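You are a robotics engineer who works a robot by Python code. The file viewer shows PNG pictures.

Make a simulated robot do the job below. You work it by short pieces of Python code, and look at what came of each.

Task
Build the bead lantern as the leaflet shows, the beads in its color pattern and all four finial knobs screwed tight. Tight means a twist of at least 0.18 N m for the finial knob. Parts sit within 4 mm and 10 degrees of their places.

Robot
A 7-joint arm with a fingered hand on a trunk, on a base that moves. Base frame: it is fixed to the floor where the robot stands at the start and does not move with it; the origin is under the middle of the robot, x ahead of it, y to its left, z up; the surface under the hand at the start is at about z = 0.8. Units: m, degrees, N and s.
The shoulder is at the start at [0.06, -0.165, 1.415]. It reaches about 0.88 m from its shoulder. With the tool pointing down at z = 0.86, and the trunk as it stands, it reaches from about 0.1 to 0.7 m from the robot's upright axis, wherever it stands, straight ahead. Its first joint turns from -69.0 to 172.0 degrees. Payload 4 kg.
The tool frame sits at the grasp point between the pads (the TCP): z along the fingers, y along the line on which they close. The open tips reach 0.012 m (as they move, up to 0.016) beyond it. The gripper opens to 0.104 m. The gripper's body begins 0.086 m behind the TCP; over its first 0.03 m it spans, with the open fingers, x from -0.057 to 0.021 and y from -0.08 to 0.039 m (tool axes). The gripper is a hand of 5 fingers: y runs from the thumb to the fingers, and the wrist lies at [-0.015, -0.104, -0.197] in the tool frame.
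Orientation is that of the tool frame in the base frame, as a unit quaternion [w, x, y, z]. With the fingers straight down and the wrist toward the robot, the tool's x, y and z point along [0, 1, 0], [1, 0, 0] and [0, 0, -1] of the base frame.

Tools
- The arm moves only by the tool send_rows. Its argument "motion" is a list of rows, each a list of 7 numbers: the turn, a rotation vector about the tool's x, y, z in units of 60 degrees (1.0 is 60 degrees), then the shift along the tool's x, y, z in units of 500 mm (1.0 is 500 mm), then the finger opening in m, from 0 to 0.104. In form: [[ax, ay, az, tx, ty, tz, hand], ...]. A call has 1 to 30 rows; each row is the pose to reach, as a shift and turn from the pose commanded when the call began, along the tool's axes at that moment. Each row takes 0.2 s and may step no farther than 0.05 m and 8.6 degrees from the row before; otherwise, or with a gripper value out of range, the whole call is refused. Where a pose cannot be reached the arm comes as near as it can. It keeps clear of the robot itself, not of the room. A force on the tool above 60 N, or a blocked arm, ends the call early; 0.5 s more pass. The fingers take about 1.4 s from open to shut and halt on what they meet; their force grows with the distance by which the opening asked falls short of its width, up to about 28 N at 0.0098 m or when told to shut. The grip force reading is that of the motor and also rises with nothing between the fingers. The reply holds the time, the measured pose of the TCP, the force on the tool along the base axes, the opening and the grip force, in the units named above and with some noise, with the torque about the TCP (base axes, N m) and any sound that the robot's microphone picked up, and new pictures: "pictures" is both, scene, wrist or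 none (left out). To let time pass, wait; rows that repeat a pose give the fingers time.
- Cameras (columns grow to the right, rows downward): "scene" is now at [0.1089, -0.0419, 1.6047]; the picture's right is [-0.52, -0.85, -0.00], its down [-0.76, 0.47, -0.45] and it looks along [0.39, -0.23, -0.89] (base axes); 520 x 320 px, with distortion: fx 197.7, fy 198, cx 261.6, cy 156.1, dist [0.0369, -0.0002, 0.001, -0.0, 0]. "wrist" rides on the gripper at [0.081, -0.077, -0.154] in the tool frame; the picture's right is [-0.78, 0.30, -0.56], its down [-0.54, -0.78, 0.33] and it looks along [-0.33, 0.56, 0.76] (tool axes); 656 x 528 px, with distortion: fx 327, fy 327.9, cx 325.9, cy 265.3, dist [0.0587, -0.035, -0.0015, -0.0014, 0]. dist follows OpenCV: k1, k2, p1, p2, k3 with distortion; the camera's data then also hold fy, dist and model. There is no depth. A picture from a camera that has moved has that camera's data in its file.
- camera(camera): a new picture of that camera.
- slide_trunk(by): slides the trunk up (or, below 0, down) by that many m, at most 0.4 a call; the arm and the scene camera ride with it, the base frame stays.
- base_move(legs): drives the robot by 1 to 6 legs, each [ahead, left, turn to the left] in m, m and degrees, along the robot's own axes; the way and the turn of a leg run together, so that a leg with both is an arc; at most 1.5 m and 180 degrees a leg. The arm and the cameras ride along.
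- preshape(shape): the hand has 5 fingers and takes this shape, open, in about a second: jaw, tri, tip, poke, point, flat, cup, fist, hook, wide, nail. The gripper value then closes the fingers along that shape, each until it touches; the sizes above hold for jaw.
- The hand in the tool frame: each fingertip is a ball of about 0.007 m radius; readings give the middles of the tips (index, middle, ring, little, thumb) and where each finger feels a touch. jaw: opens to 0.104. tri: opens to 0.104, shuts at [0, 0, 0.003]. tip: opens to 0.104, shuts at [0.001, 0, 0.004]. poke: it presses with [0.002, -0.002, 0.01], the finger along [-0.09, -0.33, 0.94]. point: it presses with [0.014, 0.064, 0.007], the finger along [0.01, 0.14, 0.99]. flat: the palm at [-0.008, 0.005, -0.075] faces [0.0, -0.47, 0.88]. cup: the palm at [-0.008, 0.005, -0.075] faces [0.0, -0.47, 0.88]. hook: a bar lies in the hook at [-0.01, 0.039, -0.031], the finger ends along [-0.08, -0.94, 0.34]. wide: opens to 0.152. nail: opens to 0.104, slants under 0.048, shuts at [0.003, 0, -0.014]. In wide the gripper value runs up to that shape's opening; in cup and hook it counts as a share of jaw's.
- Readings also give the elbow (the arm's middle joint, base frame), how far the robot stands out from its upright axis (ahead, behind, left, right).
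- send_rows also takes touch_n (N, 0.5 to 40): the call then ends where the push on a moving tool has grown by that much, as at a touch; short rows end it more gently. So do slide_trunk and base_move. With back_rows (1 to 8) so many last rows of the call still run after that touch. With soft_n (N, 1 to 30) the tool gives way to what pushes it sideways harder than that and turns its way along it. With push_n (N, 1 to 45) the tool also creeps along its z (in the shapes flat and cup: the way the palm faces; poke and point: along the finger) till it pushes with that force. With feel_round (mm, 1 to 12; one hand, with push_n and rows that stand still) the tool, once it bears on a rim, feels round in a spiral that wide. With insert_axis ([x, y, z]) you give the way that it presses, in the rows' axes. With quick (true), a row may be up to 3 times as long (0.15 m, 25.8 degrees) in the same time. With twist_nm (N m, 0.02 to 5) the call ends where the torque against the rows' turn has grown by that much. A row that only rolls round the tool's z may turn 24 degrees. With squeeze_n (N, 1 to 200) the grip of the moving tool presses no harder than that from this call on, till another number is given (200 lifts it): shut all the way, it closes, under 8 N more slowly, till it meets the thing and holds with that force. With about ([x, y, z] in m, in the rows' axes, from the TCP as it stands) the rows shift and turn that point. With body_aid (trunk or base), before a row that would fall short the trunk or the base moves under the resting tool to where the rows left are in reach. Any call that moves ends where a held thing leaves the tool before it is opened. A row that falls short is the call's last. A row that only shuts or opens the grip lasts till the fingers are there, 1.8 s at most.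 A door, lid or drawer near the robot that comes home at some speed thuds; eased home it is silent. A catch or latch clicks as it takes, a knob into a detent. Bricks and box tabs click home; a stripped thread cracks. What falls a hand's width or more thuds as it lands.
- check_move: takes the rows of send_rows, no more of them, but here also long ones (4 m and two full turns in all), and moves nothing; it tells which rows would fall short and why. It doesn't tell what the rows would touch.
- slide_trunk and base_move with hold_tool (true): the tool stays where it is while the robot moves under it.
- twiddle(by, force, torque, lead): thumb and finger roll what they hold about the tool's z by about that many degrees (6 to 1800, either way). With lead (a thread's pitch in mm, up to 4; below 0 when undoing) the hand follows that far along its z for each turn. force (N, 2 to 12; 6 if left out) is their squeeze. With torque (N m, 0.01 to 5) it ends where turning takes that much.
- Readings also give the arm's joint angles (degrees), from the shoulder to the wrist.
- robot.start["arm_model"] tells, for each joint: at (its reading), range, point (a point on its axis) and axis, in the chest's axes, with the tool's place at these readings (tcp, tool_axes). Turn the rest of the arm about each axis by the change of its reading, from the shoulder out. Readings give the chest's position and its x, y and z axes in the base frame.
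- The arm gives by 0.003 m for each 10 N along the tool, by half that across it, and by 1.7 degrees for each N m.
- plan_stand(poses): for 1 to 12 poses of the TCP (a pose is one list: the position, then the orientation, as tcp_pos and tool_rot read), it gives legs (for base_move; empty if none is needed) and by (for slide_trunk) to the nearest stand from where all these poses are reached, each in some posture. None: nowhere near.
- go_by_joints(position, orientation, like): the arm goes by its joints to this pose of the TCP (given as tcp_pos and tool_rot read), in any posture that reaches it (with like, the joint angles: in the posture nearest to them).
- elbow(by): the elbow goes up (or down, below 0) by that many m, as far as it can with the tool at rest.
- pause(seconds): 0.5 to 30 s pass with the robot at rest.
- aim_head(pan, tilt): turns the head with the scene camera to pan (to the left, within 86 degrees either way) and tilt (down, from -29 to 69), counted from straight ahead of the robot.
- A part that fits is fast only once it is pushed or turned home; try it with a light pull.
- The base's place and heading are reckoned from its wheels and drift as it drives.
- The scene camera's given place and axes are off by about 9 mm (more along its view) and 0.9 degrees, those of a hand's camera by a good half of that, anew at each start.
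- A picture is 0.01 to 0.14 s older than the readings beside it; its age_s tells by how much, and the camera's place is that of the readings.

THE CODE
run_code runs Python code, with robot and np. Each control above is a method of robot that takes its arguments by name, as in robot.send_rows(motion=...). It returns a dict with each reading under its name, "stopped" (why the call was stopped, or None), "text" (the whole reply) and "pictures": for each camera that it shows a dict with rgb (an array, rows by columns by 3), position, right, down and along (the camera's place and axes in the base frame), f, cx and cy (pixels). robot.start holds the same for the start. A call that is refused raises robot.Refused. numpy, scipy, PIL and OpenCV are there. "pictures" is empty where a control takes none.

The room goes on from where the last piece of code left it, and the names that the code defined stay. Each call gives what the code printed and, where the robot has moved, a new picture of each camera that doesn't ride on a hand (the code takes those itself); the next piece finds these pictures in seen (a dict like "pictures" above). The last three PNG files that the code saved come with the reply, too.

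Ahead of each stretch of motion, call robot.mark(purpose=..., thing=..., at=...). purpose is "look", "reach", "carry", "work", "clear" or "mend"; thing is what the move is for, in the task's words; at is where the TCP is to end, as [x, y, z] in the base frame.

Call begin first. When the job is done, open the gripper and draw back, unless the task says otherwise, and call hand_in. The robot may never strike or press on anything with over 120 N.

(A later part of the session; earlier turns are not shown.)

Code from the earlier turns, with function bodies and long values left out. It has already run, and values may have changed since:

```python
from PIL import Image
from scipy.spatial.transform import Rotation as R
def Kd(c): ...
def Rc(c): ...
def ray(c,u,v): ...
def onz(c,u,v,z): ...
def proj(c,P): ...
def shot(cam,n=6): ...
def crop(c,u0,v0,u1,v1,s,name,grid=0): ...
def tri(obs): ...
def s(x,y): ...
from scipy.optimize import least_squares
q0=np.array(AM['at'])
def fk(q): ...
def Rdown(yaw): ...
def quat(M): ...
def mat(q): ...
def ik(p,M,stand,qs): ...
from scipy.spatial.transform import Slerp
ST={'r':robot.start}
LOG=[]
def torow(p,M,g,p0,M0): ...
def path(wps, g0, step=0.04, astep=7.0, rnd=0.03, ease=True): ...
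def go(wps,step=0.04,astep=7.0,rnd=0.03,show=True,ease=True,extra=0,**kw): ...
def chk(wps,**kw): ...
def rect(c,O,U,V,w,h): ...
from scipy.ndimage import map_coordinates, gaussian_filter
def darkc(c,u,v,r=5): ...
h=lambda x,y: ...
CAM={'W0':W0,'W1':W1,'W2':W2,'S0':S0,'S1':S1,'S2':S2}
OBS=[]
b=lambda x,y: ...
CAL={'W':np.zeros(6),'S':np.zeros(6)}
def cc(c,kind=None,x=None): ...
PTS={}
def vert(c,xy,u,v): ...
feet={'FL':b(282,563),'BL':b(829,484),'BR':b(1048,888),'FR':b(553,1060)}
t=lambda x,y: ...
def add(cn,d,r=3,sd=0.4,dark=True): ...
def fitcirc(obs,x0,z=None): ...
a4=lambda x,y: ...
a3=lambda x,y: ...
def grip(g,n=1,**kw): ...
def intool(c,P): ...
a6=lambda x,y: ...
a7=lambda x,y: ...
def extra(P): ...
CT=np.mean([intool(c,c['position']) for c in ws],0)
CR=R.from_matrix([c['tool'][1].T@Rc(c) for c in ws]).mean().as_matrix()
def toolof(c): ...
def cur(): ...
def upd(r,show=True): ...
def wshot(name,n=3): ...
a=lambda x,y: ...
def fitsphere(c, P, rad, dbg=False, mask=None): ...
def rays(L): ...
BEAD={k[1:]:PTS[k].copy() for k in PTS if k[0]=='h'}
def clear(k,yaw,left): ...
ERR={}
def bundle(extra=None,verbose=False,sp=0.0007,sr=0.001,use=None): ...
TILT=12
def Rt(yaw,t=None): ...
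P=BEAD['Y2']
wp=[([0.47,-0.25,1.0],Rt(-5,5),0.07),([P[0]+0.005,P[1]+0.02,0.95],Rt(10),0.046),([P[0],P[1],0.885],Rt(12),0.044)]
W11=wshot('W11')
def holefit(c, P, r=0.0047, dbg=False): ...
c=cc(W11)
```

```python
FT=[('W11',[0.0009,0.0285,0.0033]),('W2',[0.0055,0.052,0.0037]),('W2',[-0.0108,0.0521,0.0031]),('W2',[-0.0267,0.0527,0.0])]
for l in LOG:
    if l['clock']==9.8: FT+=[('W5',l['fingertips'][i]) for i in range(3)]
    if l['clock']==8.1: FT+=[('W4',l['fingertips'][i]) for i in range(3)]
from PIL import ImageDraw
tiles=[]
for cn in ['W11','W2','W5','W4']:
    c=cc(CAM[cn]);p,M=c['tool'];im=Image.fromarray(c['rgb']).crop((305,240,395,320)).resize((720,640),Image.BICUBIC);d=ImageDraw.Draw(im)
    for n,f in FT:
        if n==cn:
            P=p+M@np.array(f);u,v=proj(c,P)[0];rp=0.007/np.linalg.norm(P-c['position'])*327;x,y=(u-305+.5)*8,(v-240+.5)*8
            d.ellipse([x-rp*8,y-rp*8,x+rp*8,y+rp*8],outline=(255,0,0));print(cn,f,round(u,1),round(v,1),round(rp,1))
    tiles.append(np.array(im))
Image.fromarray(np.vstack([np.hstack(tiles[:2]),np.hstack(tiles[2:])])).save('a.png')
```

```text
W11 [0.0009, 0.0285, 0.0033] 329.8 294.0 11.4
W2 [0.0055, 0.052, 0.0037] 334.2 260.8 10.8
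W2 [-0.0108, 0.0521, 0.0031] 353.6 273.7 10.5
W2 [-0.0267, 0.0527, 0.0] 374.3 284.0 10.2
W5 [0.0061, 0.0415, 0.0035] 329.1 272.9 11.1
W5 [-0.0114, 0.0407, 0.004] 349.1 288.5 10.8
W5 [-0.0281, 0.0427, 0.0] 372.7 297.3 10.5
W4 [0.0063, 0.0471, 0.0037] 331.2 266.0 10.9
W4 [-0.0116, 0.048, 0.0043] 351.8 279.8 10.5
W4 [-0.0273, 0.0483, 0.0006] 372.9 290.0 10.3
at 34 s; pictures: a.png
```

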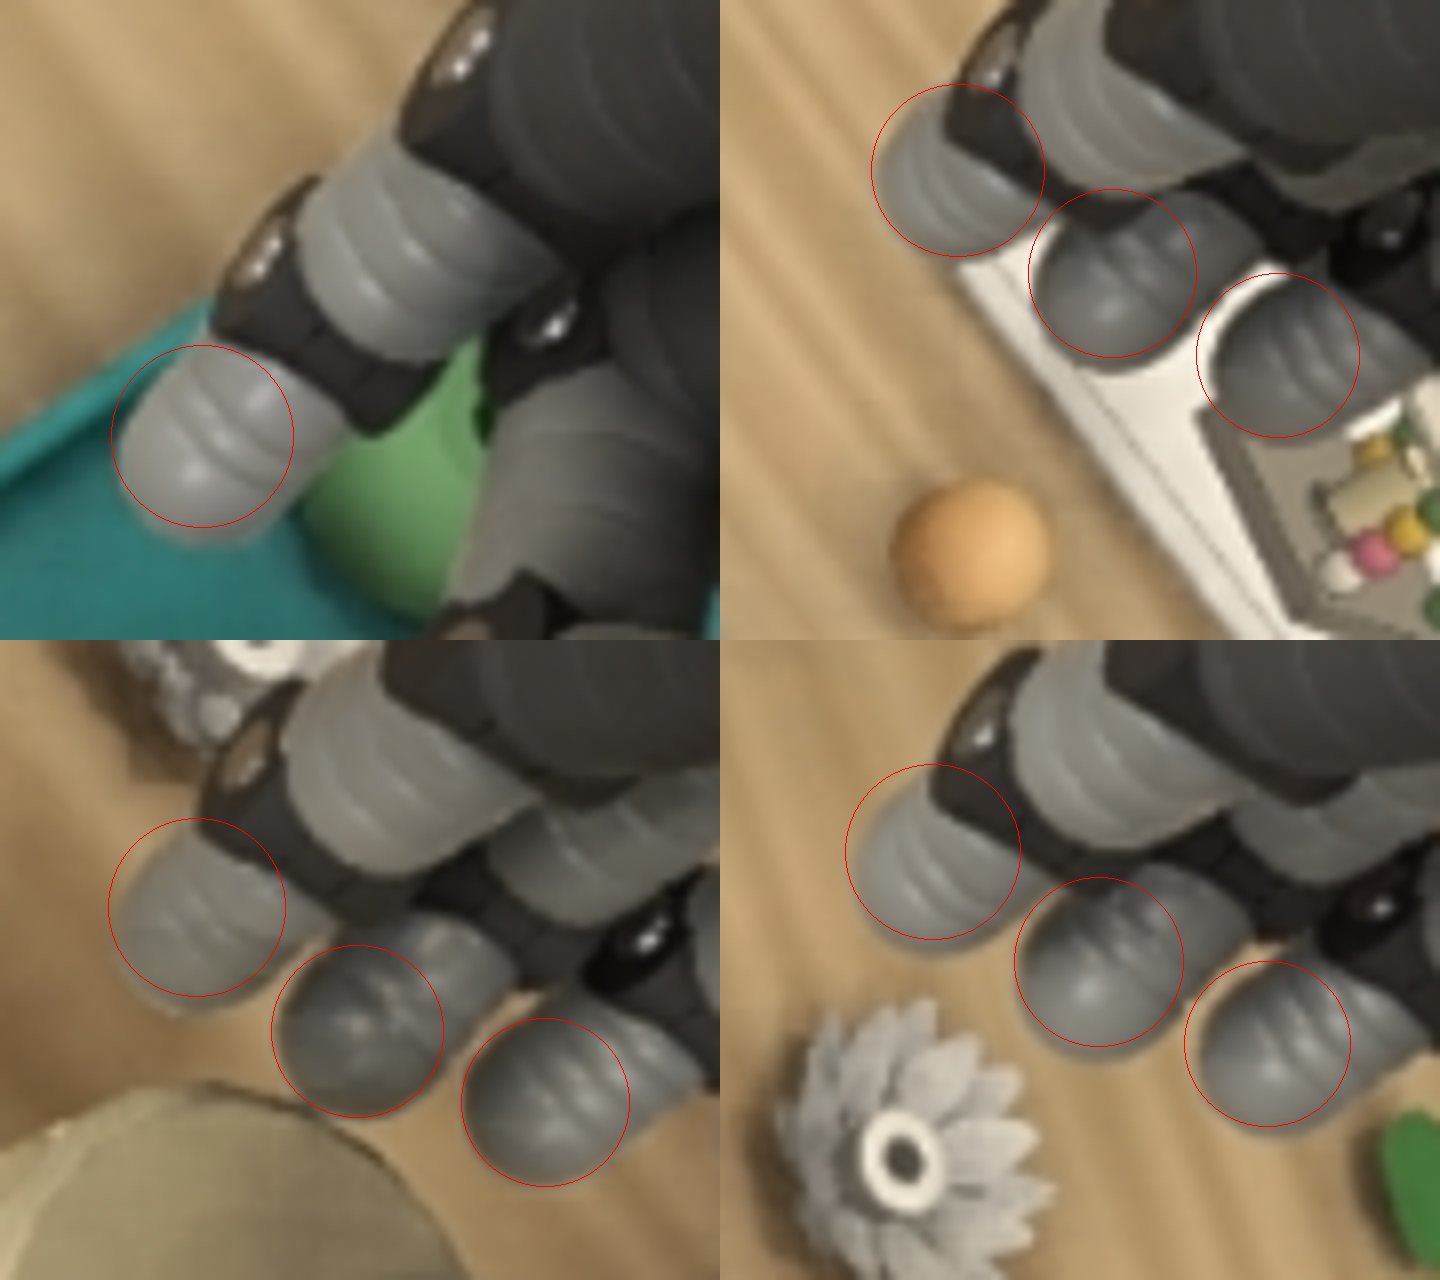

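```python
FTuv=[(330.6,296.2),(335.2,262.3),(354.3,275.5),(376,285),(330.3,274.8),(350,289.6),(373.3,297.5),(332.3,267.8),(352.5,281.4),(374.5,291)]
TC=dict(W11);TC['position']=CT;TC['right'],TC['down'],TC['along']=CR.T
FTP=np.array([f for n,f in FT])
def bundle(extra=None,sp=0.0007,sr=0.001,use=None,quiet=False):
    ob=[o for o in OBS if use is None or use(o)]
    cnt={}
    for o in ob: cnt[o[1]]=cnt.get(o[1],0)+1
    names=sorted(n for n in cnt if cnt[n]>1);ob=[o for o in ob if o[1] in names];cams=sorted({o[0] for o in ob})
    P0=np.array([tri([(cc(CAM[o[0]]),o[2],o[3]) for o in ob if o[1]==n])[0] for n in names])
    idx={cn:([names.index(o[1]) for o in ob if o[0]==cn],np.array([o[2:] for o in ob if o[0]==cn])) for cn in cams}
    def f(x,det=False):
        P=x[12+6*len(cams):].reshape(-1,3);res=[x[0:3]/0.008,x[3:6]/0.0035,x[6:9]/0.01,x[9:12]/0.006,(proj(cc(TC,x=x[:6]),FTP)-FTuv).ravel()/1.2];out={}
        for i,cn in enumerate(cams):
            ii,uv=idx[cn]
            e=x[12+6*i:18+6*i];res+=[e[:3]/sr,e[3:]/sp]
            c=cc(CAM[cn],x=(x[:6] if cn[0]=='W' else x[6:12])+e)
            d=proj(c,P[ii])-uv[:,:2];out[cn]=d;z=(d/uv[:,2:]).ravel();res.append(z/(1+(z/3)**2)**.25)
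        if extra: res.append(extra(dict(zip(names,P))))
        return out if det else np.concatenate(res)
    x0=np.r_[CAL['W'],CAL['S'],np.zeros(6*len(cams)),P0.ravel()]
    sol=least_squares(f,x0,x_scale=0.001,max_nfev=25)
    CAL['W'],CAL['S']=sol.x[:6],sol.x[6:12];PTS.update(zip(names,sol.x[12+6*len(cams):].reshape(-1,3)))
    cov=np.linalg.pinv(sol.jac.T@sol.jac)
    print('W',np.degrees(CAL['W'][:3]),CAL['W'][3:]*1000,'sd',np.sqrt(np.diag(cov))[3:6]*1000,'S',np.degrees(CAL['S'][:3]),CAL['S'][3:]*1000,'cost',sol.cost)
    for i,(cn,d) in enumerate(f(sol.x,True).items()):
        e=sol.x[12+6*i:18+6*i];ERR[cn]=e;M=Rc(CAM[cn])
        if not quiet: print(cn,'rms',np.sqrt((d**2).mean()).round(2),'max',np.abs(d).max().round(2),names[idx[cn][0][np.abs(d).max(1).argmax()]],'rot',np.round(np.degrees(M@e[:3]),2),'mm',np.round(M@e[3:]*1000,1))
bundle(extra,quiet=True)
for k in ['hY2','hW4','hP2','tr0','sep1','pFL','tFL','tBL']: print(k,PTS[k])
BEAD={k[1:]:PTS[k].copy() for k in PTS if k[0]=='h'};ZH=np.mean([v[2] for v in BEAD.values()])
c=cc(W11)
for k in ['Y2','W4','P4','G3','Y1','P2']:
    x,r_,n=holefit(c,[*BEAD[k][:2],ZH]);d,al,n2,_,_=fitsphere(c,x-[0,0,0.012],0.015);t_=(x[:2]-c['position'][:2])@d[:2]/(d[:2]@d[:2])
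    print(k,x,round(r_,4),(x-BEAD[k])*1000,'centre z',c['position'][2]+t_*d[2],'r',np.linalg.norm(x-[0,0,0.012]-c['position'])*np.sin(al),n2)
print(ZH)
```

```text
W [0.6189 0.5539 0.0747] [ 0.9287 -2.2013  3.8938] sd [0.3955 0.4191 1.276 ] S [-0.2536 -0.8356  0.1377] [-7.0677 -6.7556  4.6698] cost 210.6294961655455
hY2 [ 0.3889 -0.4797  0.8314]
hW4 [ 0.3392 -0.4638  0.832 ]
hP2 [ 0.3904 -0.6438  0.832 ]
tr0 [ 0.318  -0.4239  0.8091]
sep1 [ 0.4368 -0.3629  0.8098]
pFL [0.4803 0.0181 0.8267]
tFL [0.4803 0.0174 0.9536]
tBL [ 0.5819 -0.0381  0.9518]
Y2 [ 0.3878 -0.4802  0.8321] 0.0044 [-1.034  -0.469   0.6202] centre z 0.8191031714959146 r 0.0152984375058878 62
W4 [ 0.3384 -0.4643  0.8321] 0.0045 [-0.7906 -0.5334  0.0581] centre z 0.8192929009338861 r 0.015110885490534555 72
P4 [ 0.3225 -0.5137  0.8321] 0.0045 [-0.7661 -0.437   0.0078] centre z 0.8190057933363571 r 0.015223044576410364 71
G3 [ 0.356  -0.5789  0.8321] 0.0044 [-0.8226 -0.2748  0.1017] centre z 0.8187852245980816 r 0.015508455654144486 60
Y1 [ 0.3958 -0.6043  0.8321] 0.0044 [-0.9376 -0.3129 -0.3113] centre z 0.8188104874787134 r 0.01565023107017054 57
P2 [ 0.3894 -0.6439  0.8321] 0.0044 [-0.9993 -0.055   0.0587] centre z 0.818748462666519 r 0.015626275933611936 58
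0.8320654494566845
at 34 s; pictures: none, as the robot has not moved
```

```python
FTuv=FTuv[:4]+FTuv[7:]+FTuv[4:7]
bundle(extra,quiet=True)
BEAD={k[1:]:PTS[k].copy() for k in PTS if k[0]=='h'};ZH=np.mean([v[2] for v in BEAD.values()]);print(ZH)
c=cc(W11);x,r_,n=holefit(c,[*BEAD['Y2'][:2],ZH]);print(x)
PIN=np.array([0.0005,-0.0007,0.0034])
M=Rt(12);tgt=x-[0,0,0.013]-M@PIN;print(tgt)
robot.mark(purpose='reach',thing='yellow bead',at=[float(v) for v in tgt])
go([(tgt+[0,0,0.025],M,0.041),(tgt,M,0.041)],step=0.02,rnd=0.005)
W12=wshot('W12');c=cc(W12);x2,r_,n=holefit(c,x);print(x2,r_,n,intool(c,x2-[0,0,0.013]),ST['r']['fingertips'])
crop(W12,230,240,430,440,6,'a.png',10)
```

```text
W [0.5968 0.545  0.0811] [ 1.0274 -2.2635  4.8624] sd [0.3939 0.4172 1.2749] S [-0.2677 -0.8328  0.1459] [-7.0656 -7.1414  5.5945] cost 86.36757781569817
0.8314249776556706
[ 0.3883 -0.4803  0.8314]
[ 0.3893 -0.4813  0.8216]
t 35.8 p [ 0.3893 -0.4822  0.8223] F [0.7, 0.0, -0.3] M [-0.01, 0.01, 0.05] w 0.0396 gf 0.1 stop None q [-15.2, 47.7, 15.4, 74.0, 87.2, -54.7, -46.4]
[ 0.3889 -0.4818  0.8314] 0.004490220596910074 48 [-0.0004 -0.0003  0.0039] [[-0.0002, 0.0277, 0.0051], [-0.009, -0.0041, -0.0475], [-0.0252, -0.0062, -0.0559], [-0.0369, -0.0084, -0.0623], [-0.0008, -0.0275, 0.0027]]
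at 36 s; pictures: scene, a.png
```

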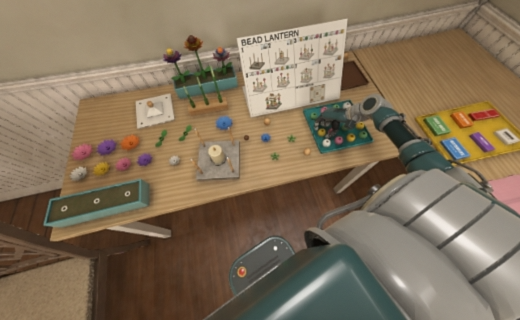

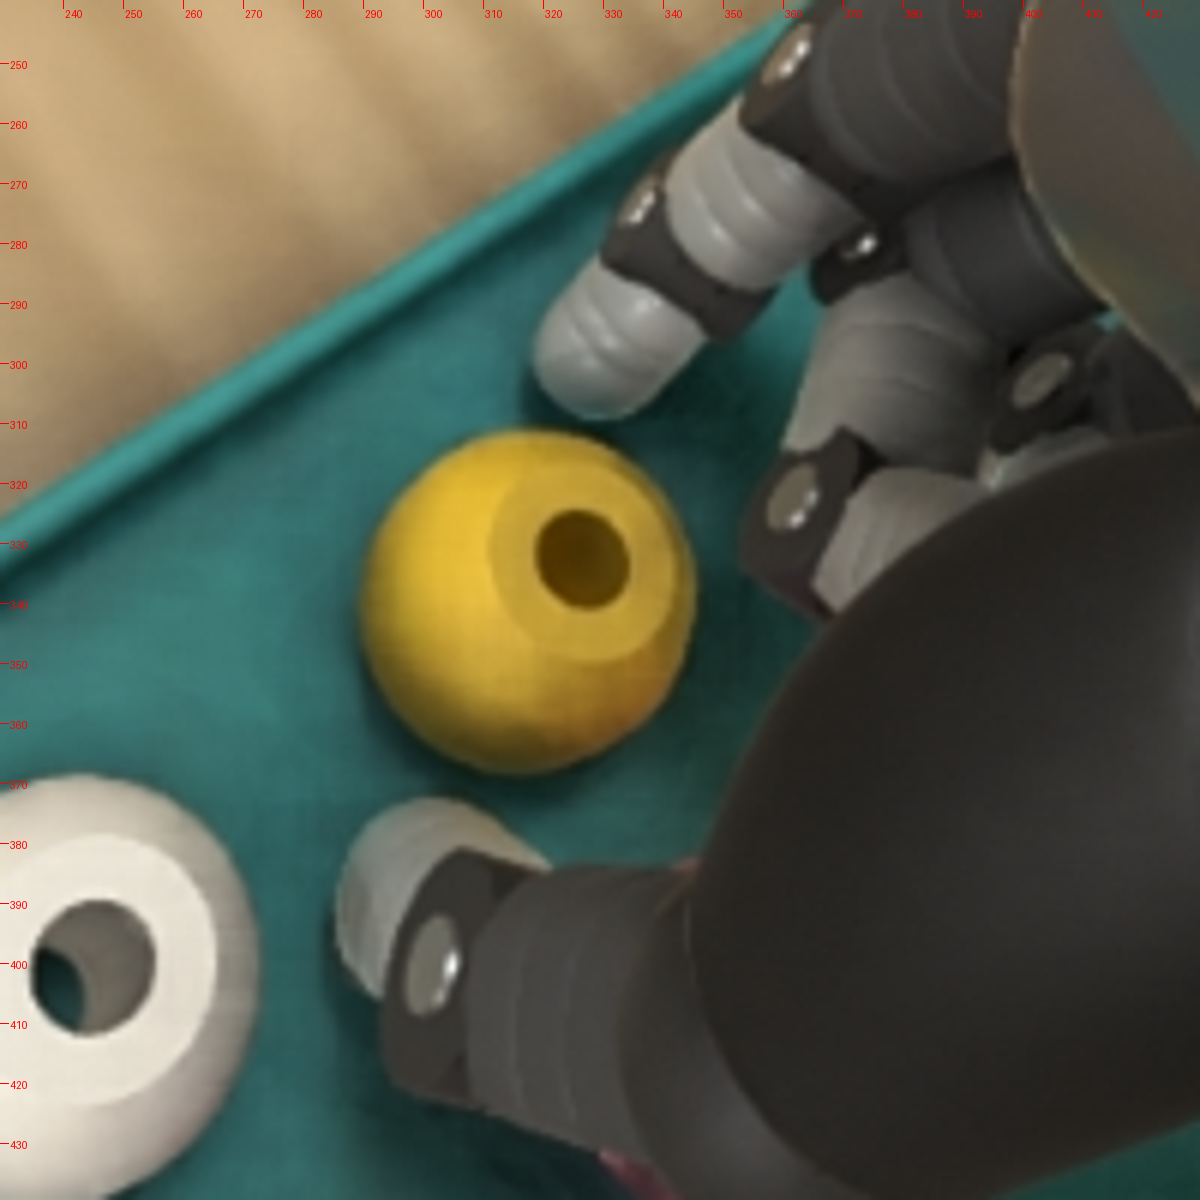

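```python
r=grip(0.0,squeeze_n=8);print(r['fingertips'],r.get('touch'))
W13=wshot('W13');c=cc(W13);x3,r_,n=holefit(c,x2);print(x3,r_,n,(x3-x2)*1000)
for cn,xx in (('W12',x2),('W13',x3)):
    c=cc(CAM[cn]);d,al,n2,_,_=fitsphere(c,xx-[0,0,0.013],0.0153);C=c['position']+d*(ZH-0.013-c['position'][2])/d[2]
    print(cn,C,n2,np.linalg.norm(C-c['position'])*np.sin(al),intool(c,C),'axis lean mm',(xx-C)*1000)
crop(W13,230,240,430,440,6,'a.png',10)
```

```text
t 37.3 p [ 0.3894 -0.4824  0.8226] F [0.0, 0.4, -0.2] M [0.04, 0.04, 0.01] w 0.0264 gf 8.4 stop None q [-15.2, 47.7, 15.5, 74.0, 87.2, -54.7, -46.4]
[[-0.0006, 0.019, 0.0041], [-0.0089, -0.0039, -0.0533], [-0.0242, -0.0076, -0.0599], [-0.0361, -0.0092, -0.0672], [0.0005, -0.0215, 0.0025]] [[-0.0001, 0.0137, 0.0038], None, None, None, [0.0016, -0.0147, 0.003]]
[ 0.3885 -0.4821  0.8314] 0.004467569386569927 48 [-0.4484 -0.2569  0.    ]
W12 [ 0.3888 -0.4818  0.8184] 58 0.01548140933448025 [-0.0004 -0.0004  0.0039] axis lean mm [ 0.1316  0.017  13.    ]
W13 [ 0.3884 -0.4821  0.8184] 51 0.01542493563643447 [-0.0004 -0.0009  0.0042] axis lean mm [ 0.0393  0.0352 13.    ]
at 37 s; pictures: scene, a.png
```

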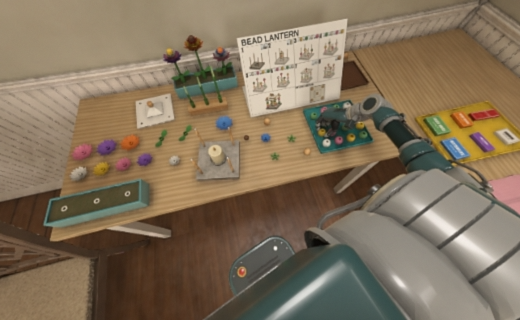

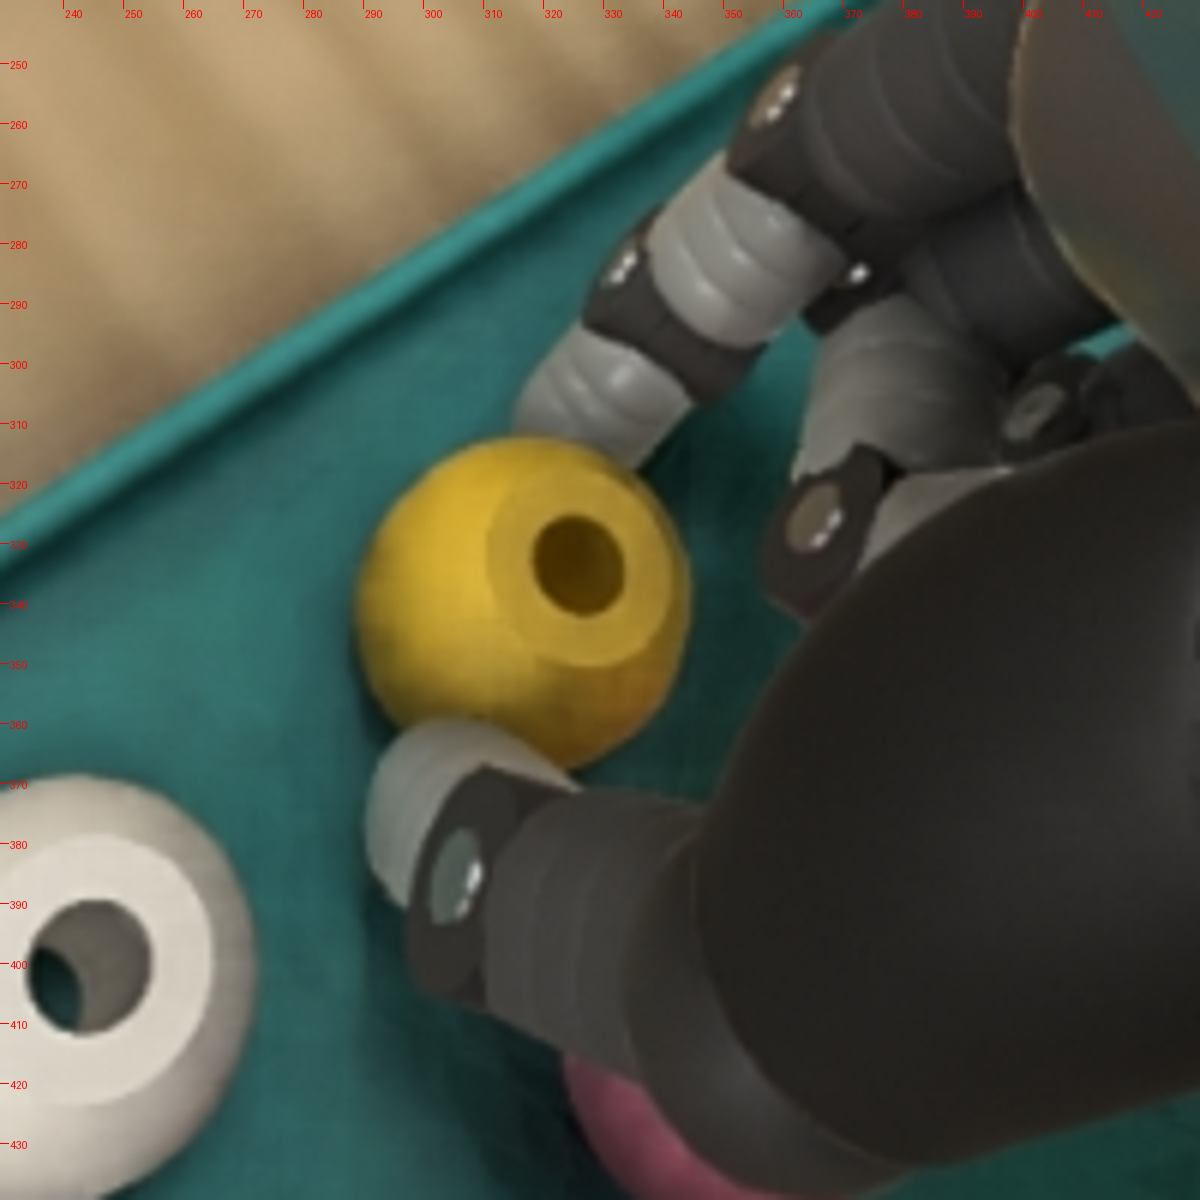

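```python
def inhand(cn,zc=None):
    c=cc(CAM[cn]);p,M=c['tool'];C0=p+M@np.array([0,-0.0009,0.004])
    d,al,n2,_,_=fitsphere(c,C0,0.0154);z=C0[2] if zc is None else zc
    C=c['position']+d*(z-c['position'][2])/d[2];x,r_,n=holefit(c,C+[0,0,0.013],0.0045)
    return C,x,n2,n,np.linalg.norm(C-c['position'])*np.sin(al)
C,x,*_=inhand('W13',ZH-0.013);BT=intool(cc(W13),C)
POST={k:np.r_[(PTS['t'+k][:2]+PTS['p'+k][:2])/2,0.952] for k in feet};print(POST,PTS['tFL'],PTS['tBL'],PTS['tFR'],PTS['pBL'])
MP=Rt(0)
def carry(k,hz=0.987,show=True):
    p,M=cur();tg=np.r_[POST[k][:2],hz]-MP@BT
    robot.mark(purpose='carry',thing=ST['thing'],at=[float(tg[0]),float(tg[1]),ST['endz']])
    mid=p+(tg-p)*0.45;mid[2]=1.0;mid[0]=max(mid[0],0.44)
    Mm=Slerp([0,1],R.from_matrix([M,MP]))(0.55).as_matrix()
    return go([(p+[0,0,0.07],M,0),(mid,Mm,0),(tg+[0,0,0.012],MP,0),(tg,MP,0)],rnd=0.04,step=0.042,show=show)
ST['thing']='yellow bead';ST['endz']=0.9
carry('BL')
W14=wshot('W14');c=cc(W14);p,M=c['tool'];print(inhand('W14',(p+M@BT)[2]),p+M@BT,proj(c,POST['BL']))
crop(W14,220,270,380,430,8,'a.png',10)
```

```text
{'FL': array([0.4808, 0.0174, 0.952 ]), 'BL': array([ 0.5824, -0.0383,  0.952 ]), 'BR': array([ 0.5268, -0.1398,  0.952 ]), 'FR': array([ 0.4256, -0.0842,  0.952 ])} [0.4808 0.017  0.9529] [ 0.5824 -0.0385  0.9511] [ 0.4256 -0.0842  0.9504] [ 0.5825 -0.0382  0.826 ]
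t 41.0 p [ 0.5838 -0.0367  0.9899] F [0.0, 0.2, -0.5] M [0.03, -0.04, 0.02] w 0.0263 gf 7.5 stop None q [30.9, 19.7, -33.1, 102.2, 19.9, -80.1, 41.2]
(array([ 0.5827, -0.0369,  0.9857]), array([ 0.583 , -0.0366,  0.9987]), np.int64(44), 48, np.float64(0.01553532804938545)) [ 0.5829 -0.0363  0.9857] [[299.9589 356.1403]]
at 41 s; pictures: scene, a.png
```

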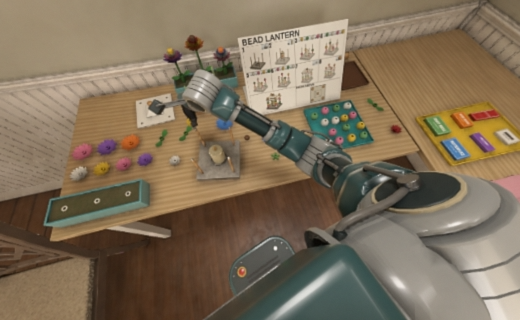

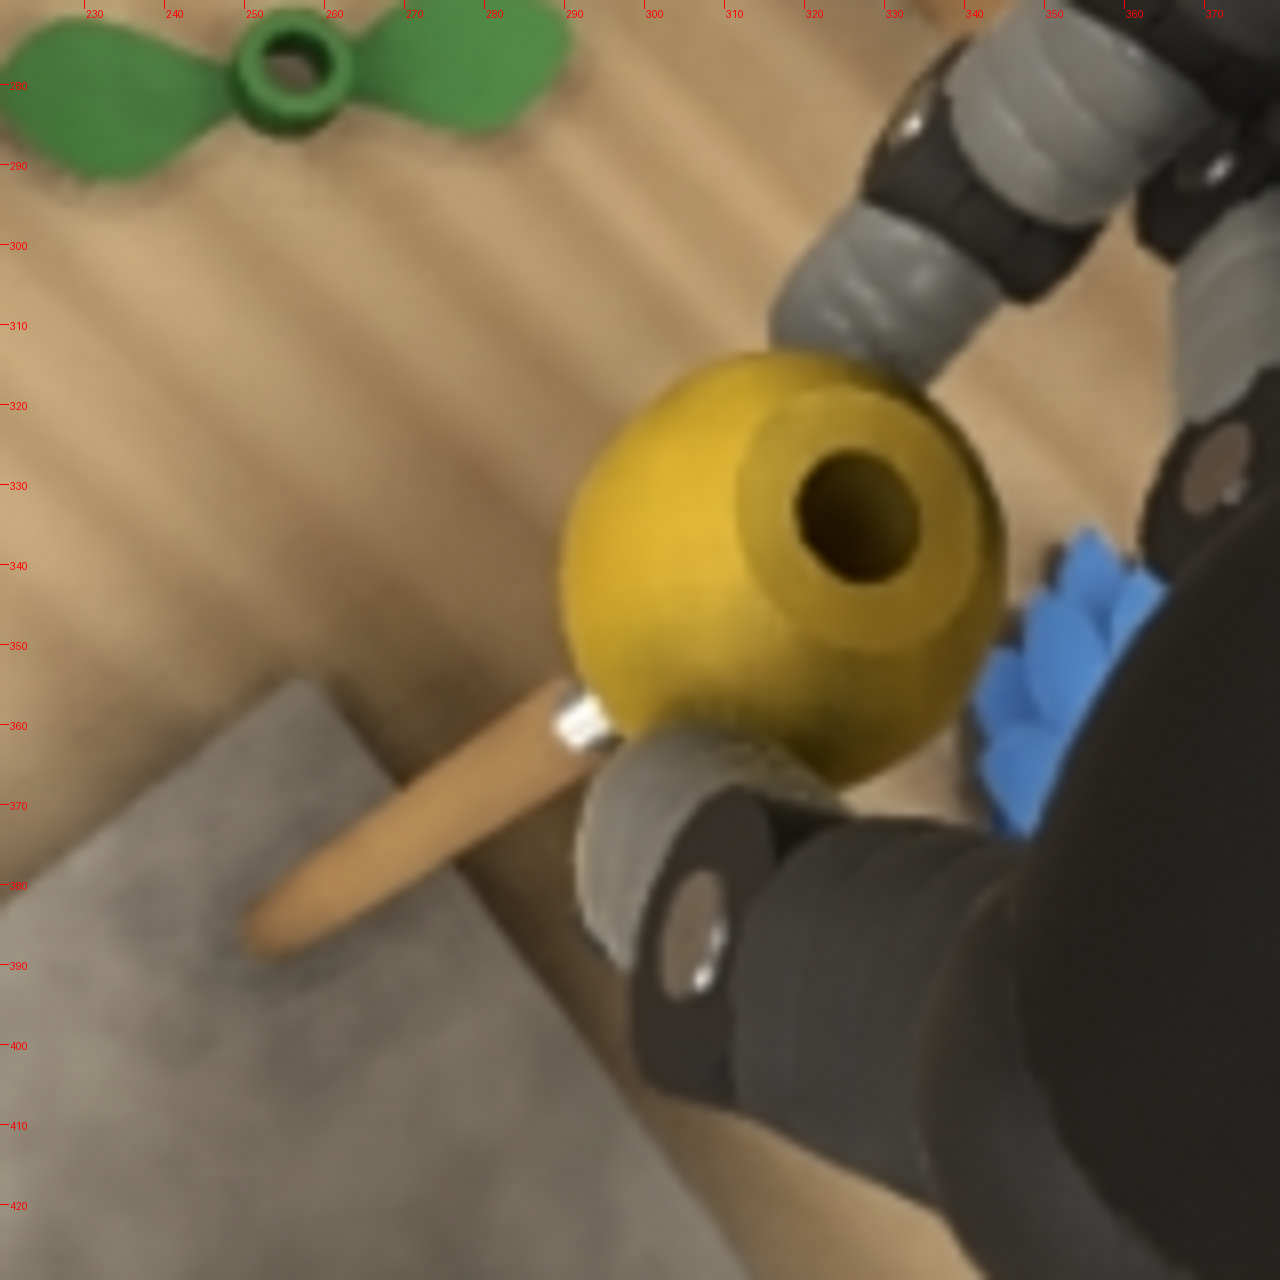

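```python
ZB=0.826
def overlay(c,box,s,name,posts=None,more=()):
    posts=posts or POST
    u0,v0,u1,v1=box;im=Image.fromarray(c['rgb']).crop(box).resize(((u1-u0)*s,(v1-v0)*s),Image.BICUBIC);d=ImageDraw.Draw(im)
    def poly(P,col=(0,0,255)):
        uv=proj(c,P);d.line([((u-u0+.5)*s,(v-v0+.5)*s) for u,v in uv],fill=col,width=1)
    th=np.linspace(0,2*np.pi,40);D=np.stack([np.cos(th),np.sin(th),0*th],1)
    for k,P in posts.items():
        poly(np.r_[P[:2],ZB]+D*0.004);poly(np.r_[P[:2],0.9385]+D*0.004);poly(np.r_[P[:2],0.952]+D*0.0023)
        v=P[:2]-c['position'][:2];n=np.array([-v[1],v[0],0])/np.linalg.norm(v)
        for sg in (1,-1): poly([np.r_[P[:2],z]+sg*n*0.004 for z in np.linspace(ZB,0.9385,8)])
    for P,r_ in more: poly(P+D*r_,(255,0,0))
    im.save(name)
c=cc(W14);overlay(c,(60,320,330,528),6,'a.png')
crop(W14,0,0,656,528,2,'b.png',50)
```

```text
at 41 s; pictures: a.png, b.png
```

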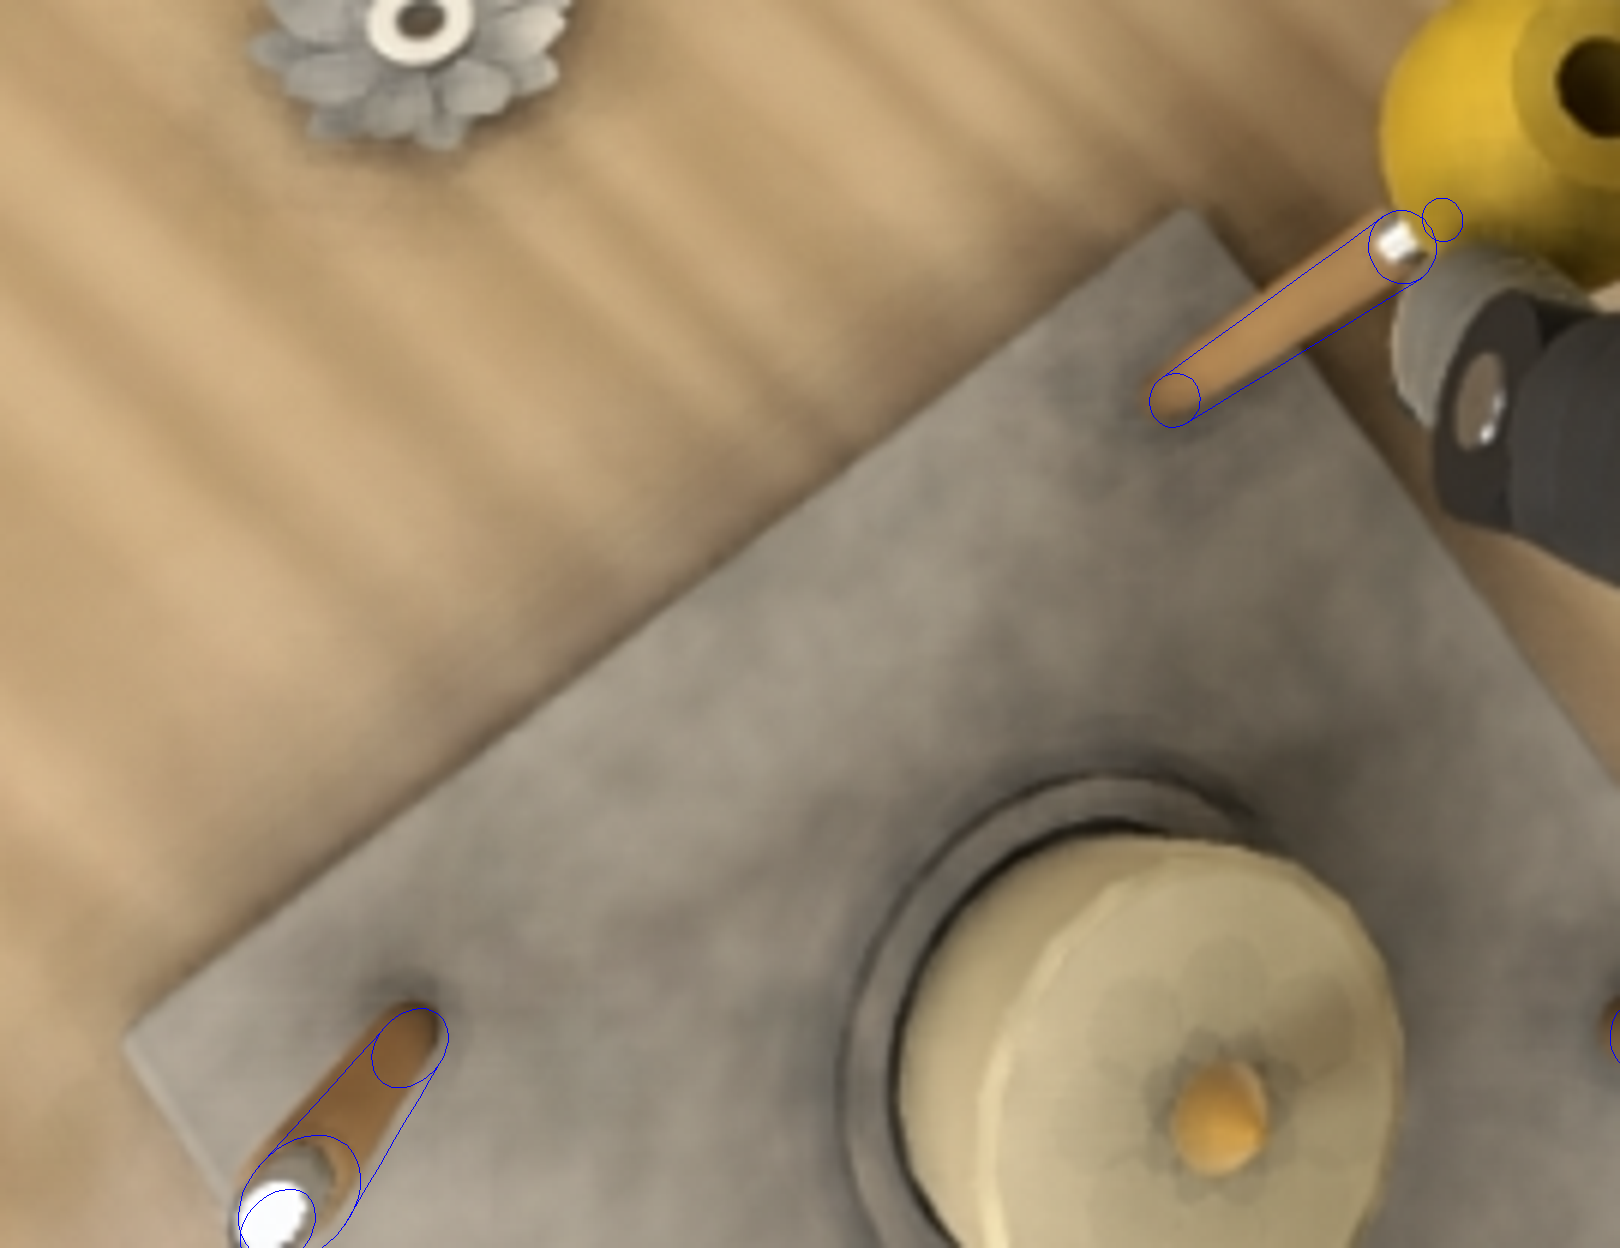

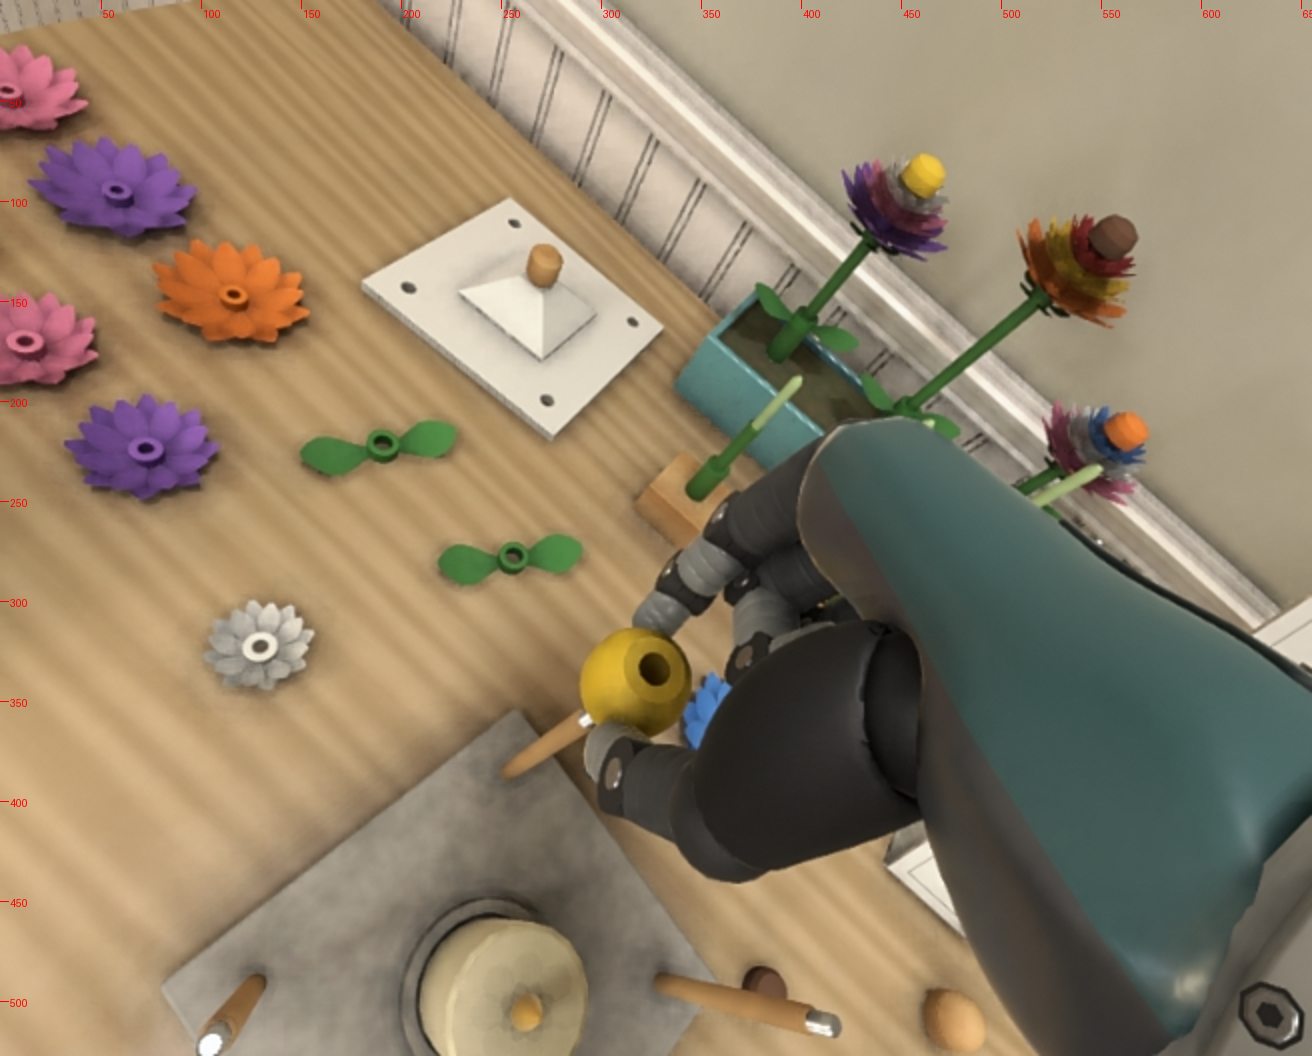

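```python
NB={k:0 for k in POST}
def postfit(c,verbose=False):
    im=c['rgb'].astype(float);ch=gaussian_filter((im[...,0]-im[...,2])/(im.sum(2)+20),0.5);br=im.sum(2)
    A=[];b_=[];info={}
    for k,P in POST.items():
        v=P[:2]-c['position'][:2];n=np.array([-v[1],v[0],0])/np.linalg.norm(v);ss=np.linspace(-0.009,0.009,73);offs=[]
        for z in np.arange(ZB+0.006+NB[k]*0.026+(0.02 if NB[k] else 0),0.934,0.003):
            uv=proj(c,np.r_[P[:2],z]+ss[:,None]*n)
            if uv.min()<2 or uv[:,0].max()>653 or uv[:,1].max()>525: continue
            pr=map_coordinates(ch,[uv[:,1],uv[:,0]],order=1);hi=np.median(pr[30:43]);l,r_=pr[:6].mean(),pr[-6:].mean()
            if hi<0.17 or hi>0.33 or l>0.11 or r_>0.11: continue
            xl=np.interp((hi+l)/2,np.maximum.accumulate(pr[:37]),ss[:37]);xr=np.interp((hi+r_)/2,np.maximum.accumulate(pr[:35:-1]),ss[:35:-1])
            if 0.006<xr-xl<0.0095: offs.append(((xl+xr)/2,xr-xl))
        if len(offs)>=3:
            o=np.median(offs,0);info[k]=(round(o[0]*1000,2),round(o[1]*1000,2),len(offs),np.round(n[:2],2));A.append(n[:2]);b_.append(o[0])
    if verbose: print(info)
    if not A: return np.zeros(2),info
    A=np.array(A);return np.linalg.solve(A.T@A+0.02*np.eye(2),A.T@np.array(b_)),info
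for cn in ['W2','W3','W7','W8','W10','W14']: print(cn,postfit(cc(CAM[cn]),True)[0]*1000)
```

```text
{'FL': (np.float64(0.79), np.float64(7.72), 9, array([-0.64,  0.77])), 'BL': (np.float64(0.69), np.float64(7.66), 7, array([-0.3 ,  0.95])), 'BR': (np.float64(0.44), np.float64(7.87), 10, array([0.07, 1.  ])), 'FR': (np.float64(0.8), np.float64(7.64), 34, array([-0.33,  0.94]))}
W2 [-0.6462  0.5275]
{'FL': (np.float64(-0.47), np.float64(8.53), 26, array([0.2 , 0.98])), 'BL': (np.float64(-0.24), np.float64(7.9), 8, array([0.34, 0.94])), 'BR': (np.float64(-0.9), np.float64(7.98), 6, array([0.74, 0.67])), 'FR': (np.float64(-1.29), np.float64(7.69), 16, array([0.9 , 0.44]))}
W3 [-1.2886 -0.0143]
{'FL': (np.float64(0.58), np.float64(8.04), 31, array([0.74, 0.67])), 'BL': (np.float64(1.0), np.float64(7.89), 9, array([0.54, 0.84])), 'FR': (np.float64(-0.36), np.float64(7.64), 9, array([ 0.96, -0.28]))}
W7 [-0.0749  1.1015]
{'FL': (np.float64(0.16), np.float64(7.45), 35, array([0.69, 0.73])), 'BL': (np.float64(0.32), np.float64(7.79), 7, array([0.52, 0.85]))}
W8 [-0.1775  0.4323]
{'FL': (np.float64(0.02), np.float64(8.06), 29, array([-0.51,  0.86])), 'BL': (np.float64(-0.01), np.float64(8.01), 12, array([0.26, 0.97])), 'BR': (np.float64(-0.3), np.float64(7.89), 10, array([0.87, 0.5 ])), 'FR': (np.float64(-0.73), np.float64(8.04), 19, array([ 0.96, -0.26]))}
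W10 [-0.4787  0.0248]
{'FL': (np.float64(-1.26), np.float64(7.69), 29, array([-0.18, -0.98])), 'BL': (np.float64(1.32), np.float64(8.99), 18, array([0.58, 0.82])), 'BR': (np.float64(0.6), np.float64(7.91), 9, array([1. , 0.1]))}
W14 [0.4982 1.2056]
at 41 s; pictures: none, as the robot has not moved
```

```python
c=cc(W14);dxy,_=postfit(c);p,M=c['tool'];C,x,*_=inhand('W14',(p+M@BT)[2]);bot=C+(C-x)*0.5
d=POST['BL'][:2]+dxy-bot[:2];print(d*1000)
t0=p+np.r_[d,0]
r=go([(t0-[0,0,0.012],M,0),(np.r_[t0[:2],0.897],M,0)],step=0.01,rnd=0.002,ease=False,touch_n=4)
print(r['fingertips'],r.get('touch'))
W15=wshot('W15');crop(W15,200,220,440,440,5,'a.png',10)
```

```text
[ 0.3655 -0.1611]
t 45.1 p [ 0.5815 -0.0375  0.8974] F [2.1, -1.9, 1.6] M [0.01, -0.03, -0.04] w 0.0238 gf 8.5 stop None q [24.4, 18.7, -35.0, 93.1, 15.4, -66.0, 40.3]
[[-0.0006, 0.019, 0.0041], [-0.009, -0.0016, -0.0587], [-0.0245, -0.004, -0.0663], [-0.0369, -0.0048, -0.0711], [-0.0001, -0.0212, 0.0033]] [[0.0, 0.0147, 0.0036], None, None, None, [-0.0006, -0.0144, 0.003]]
at 45 s; pictures: scene, a.png
```

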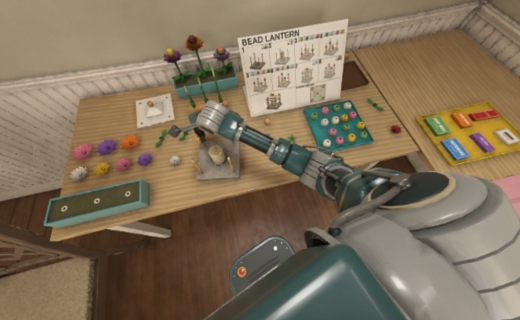

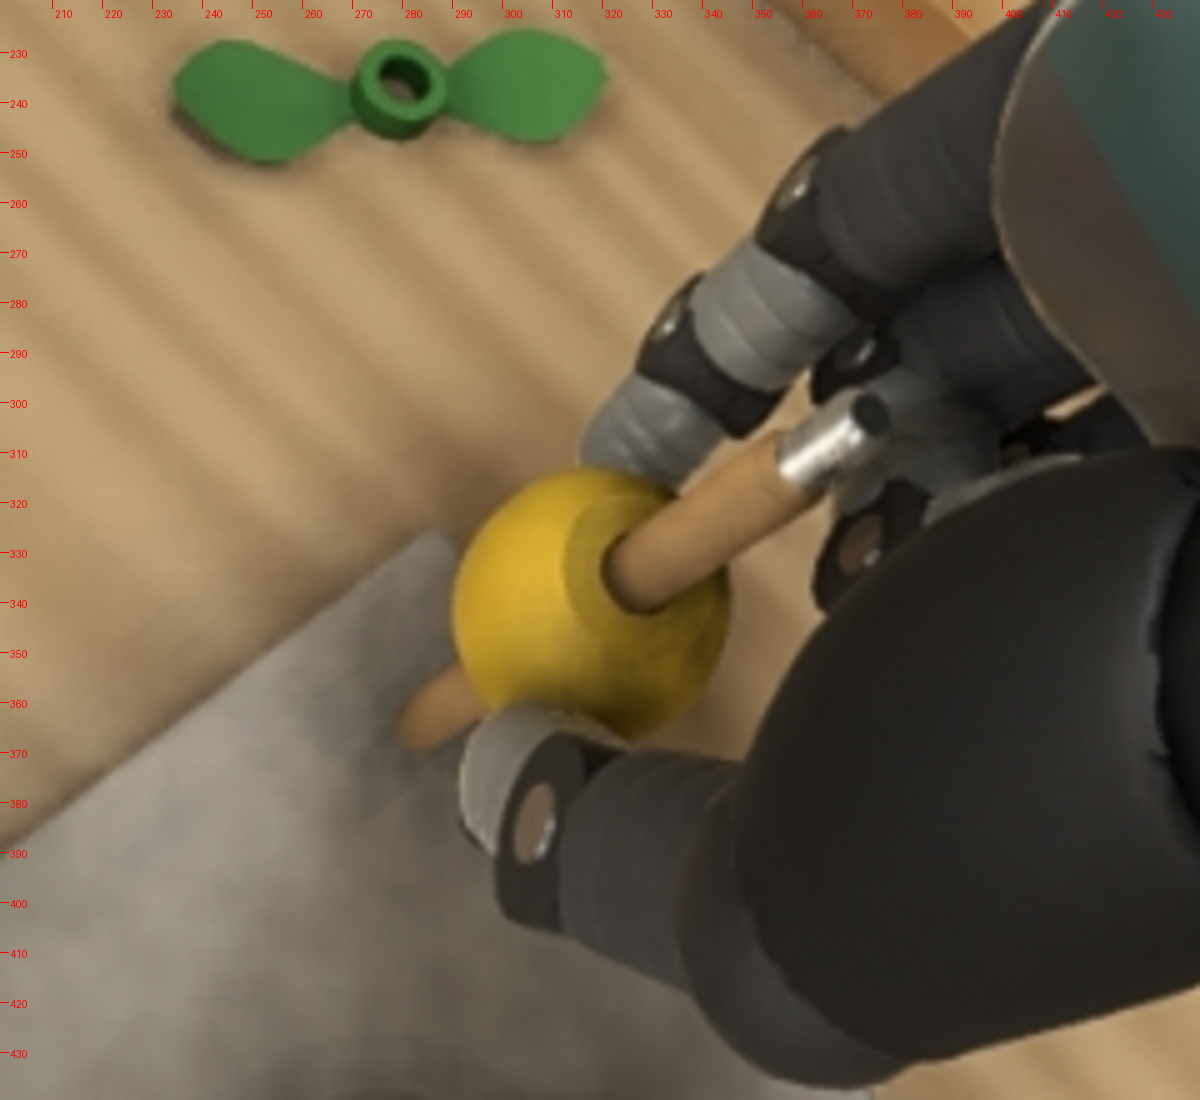

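```python
c=cc(W15);print(postfit(c,True)[0]*1000,inhand('W15',(c['tool'][0]+c['tool'][1]@BT)[2])[0])
p,M=cur();robot.mark(purpose='clear',thing='yellow bead',at=[float(p[0]),float(p[1]),0.985])
r=grip(0.041);NB['BL']=1
W16=wshot('W16');c=cc(W16);print(postfit(c,True)[0]*1000)
overlay(c,(60,220,440,528),4,'a.png')
left=set(BEAD)-{'Y2'}
print(np.degrees(R.from_matrix(MP.T@c['tool'][1]).as_rotvec()),np.degrees(R.from_matrix(MP.T@W14['tool'][1]).as_rotvec()))
```

```text
{'FL': (np.float64(-0.05), np.float64(7.48), 6, array([-0.23, -0.97])), 'BL': (np.float64(-0.24), np.float64(8.8), 6, array([0.56, 0.83])), 'BR': (np.float64(-0.71), np.float64(7.71), 6, array([0.99, 0.11]))}
[-0.7215  0.2049] [ 0.5805 -0.0377  0.8931]
t 46.7 p [ 0.5826 -0.0369  0.8969] F [0.9, -0.7, -0.6] M [0.01, -0.01, 0.01] w 0.0387 gf 0.1 stop None q [24.4, 18.7, -35.0, 93.1, 15.4, -66.0, 40.3]
{'FL': (np.float64(-0.28), np.float64(7.78), 3, array([-0.2 , -0.98])), 'BR': (np.float64(0.98), np.float64(7.82), 3, array([0.99, 0.11]))}
[0.9547 0.0847]
[-0.3067 -0.363  -0.0913] [-0.1978 -0.4104  0.005 ]
at 47 s; pictures: scene, a.png
```

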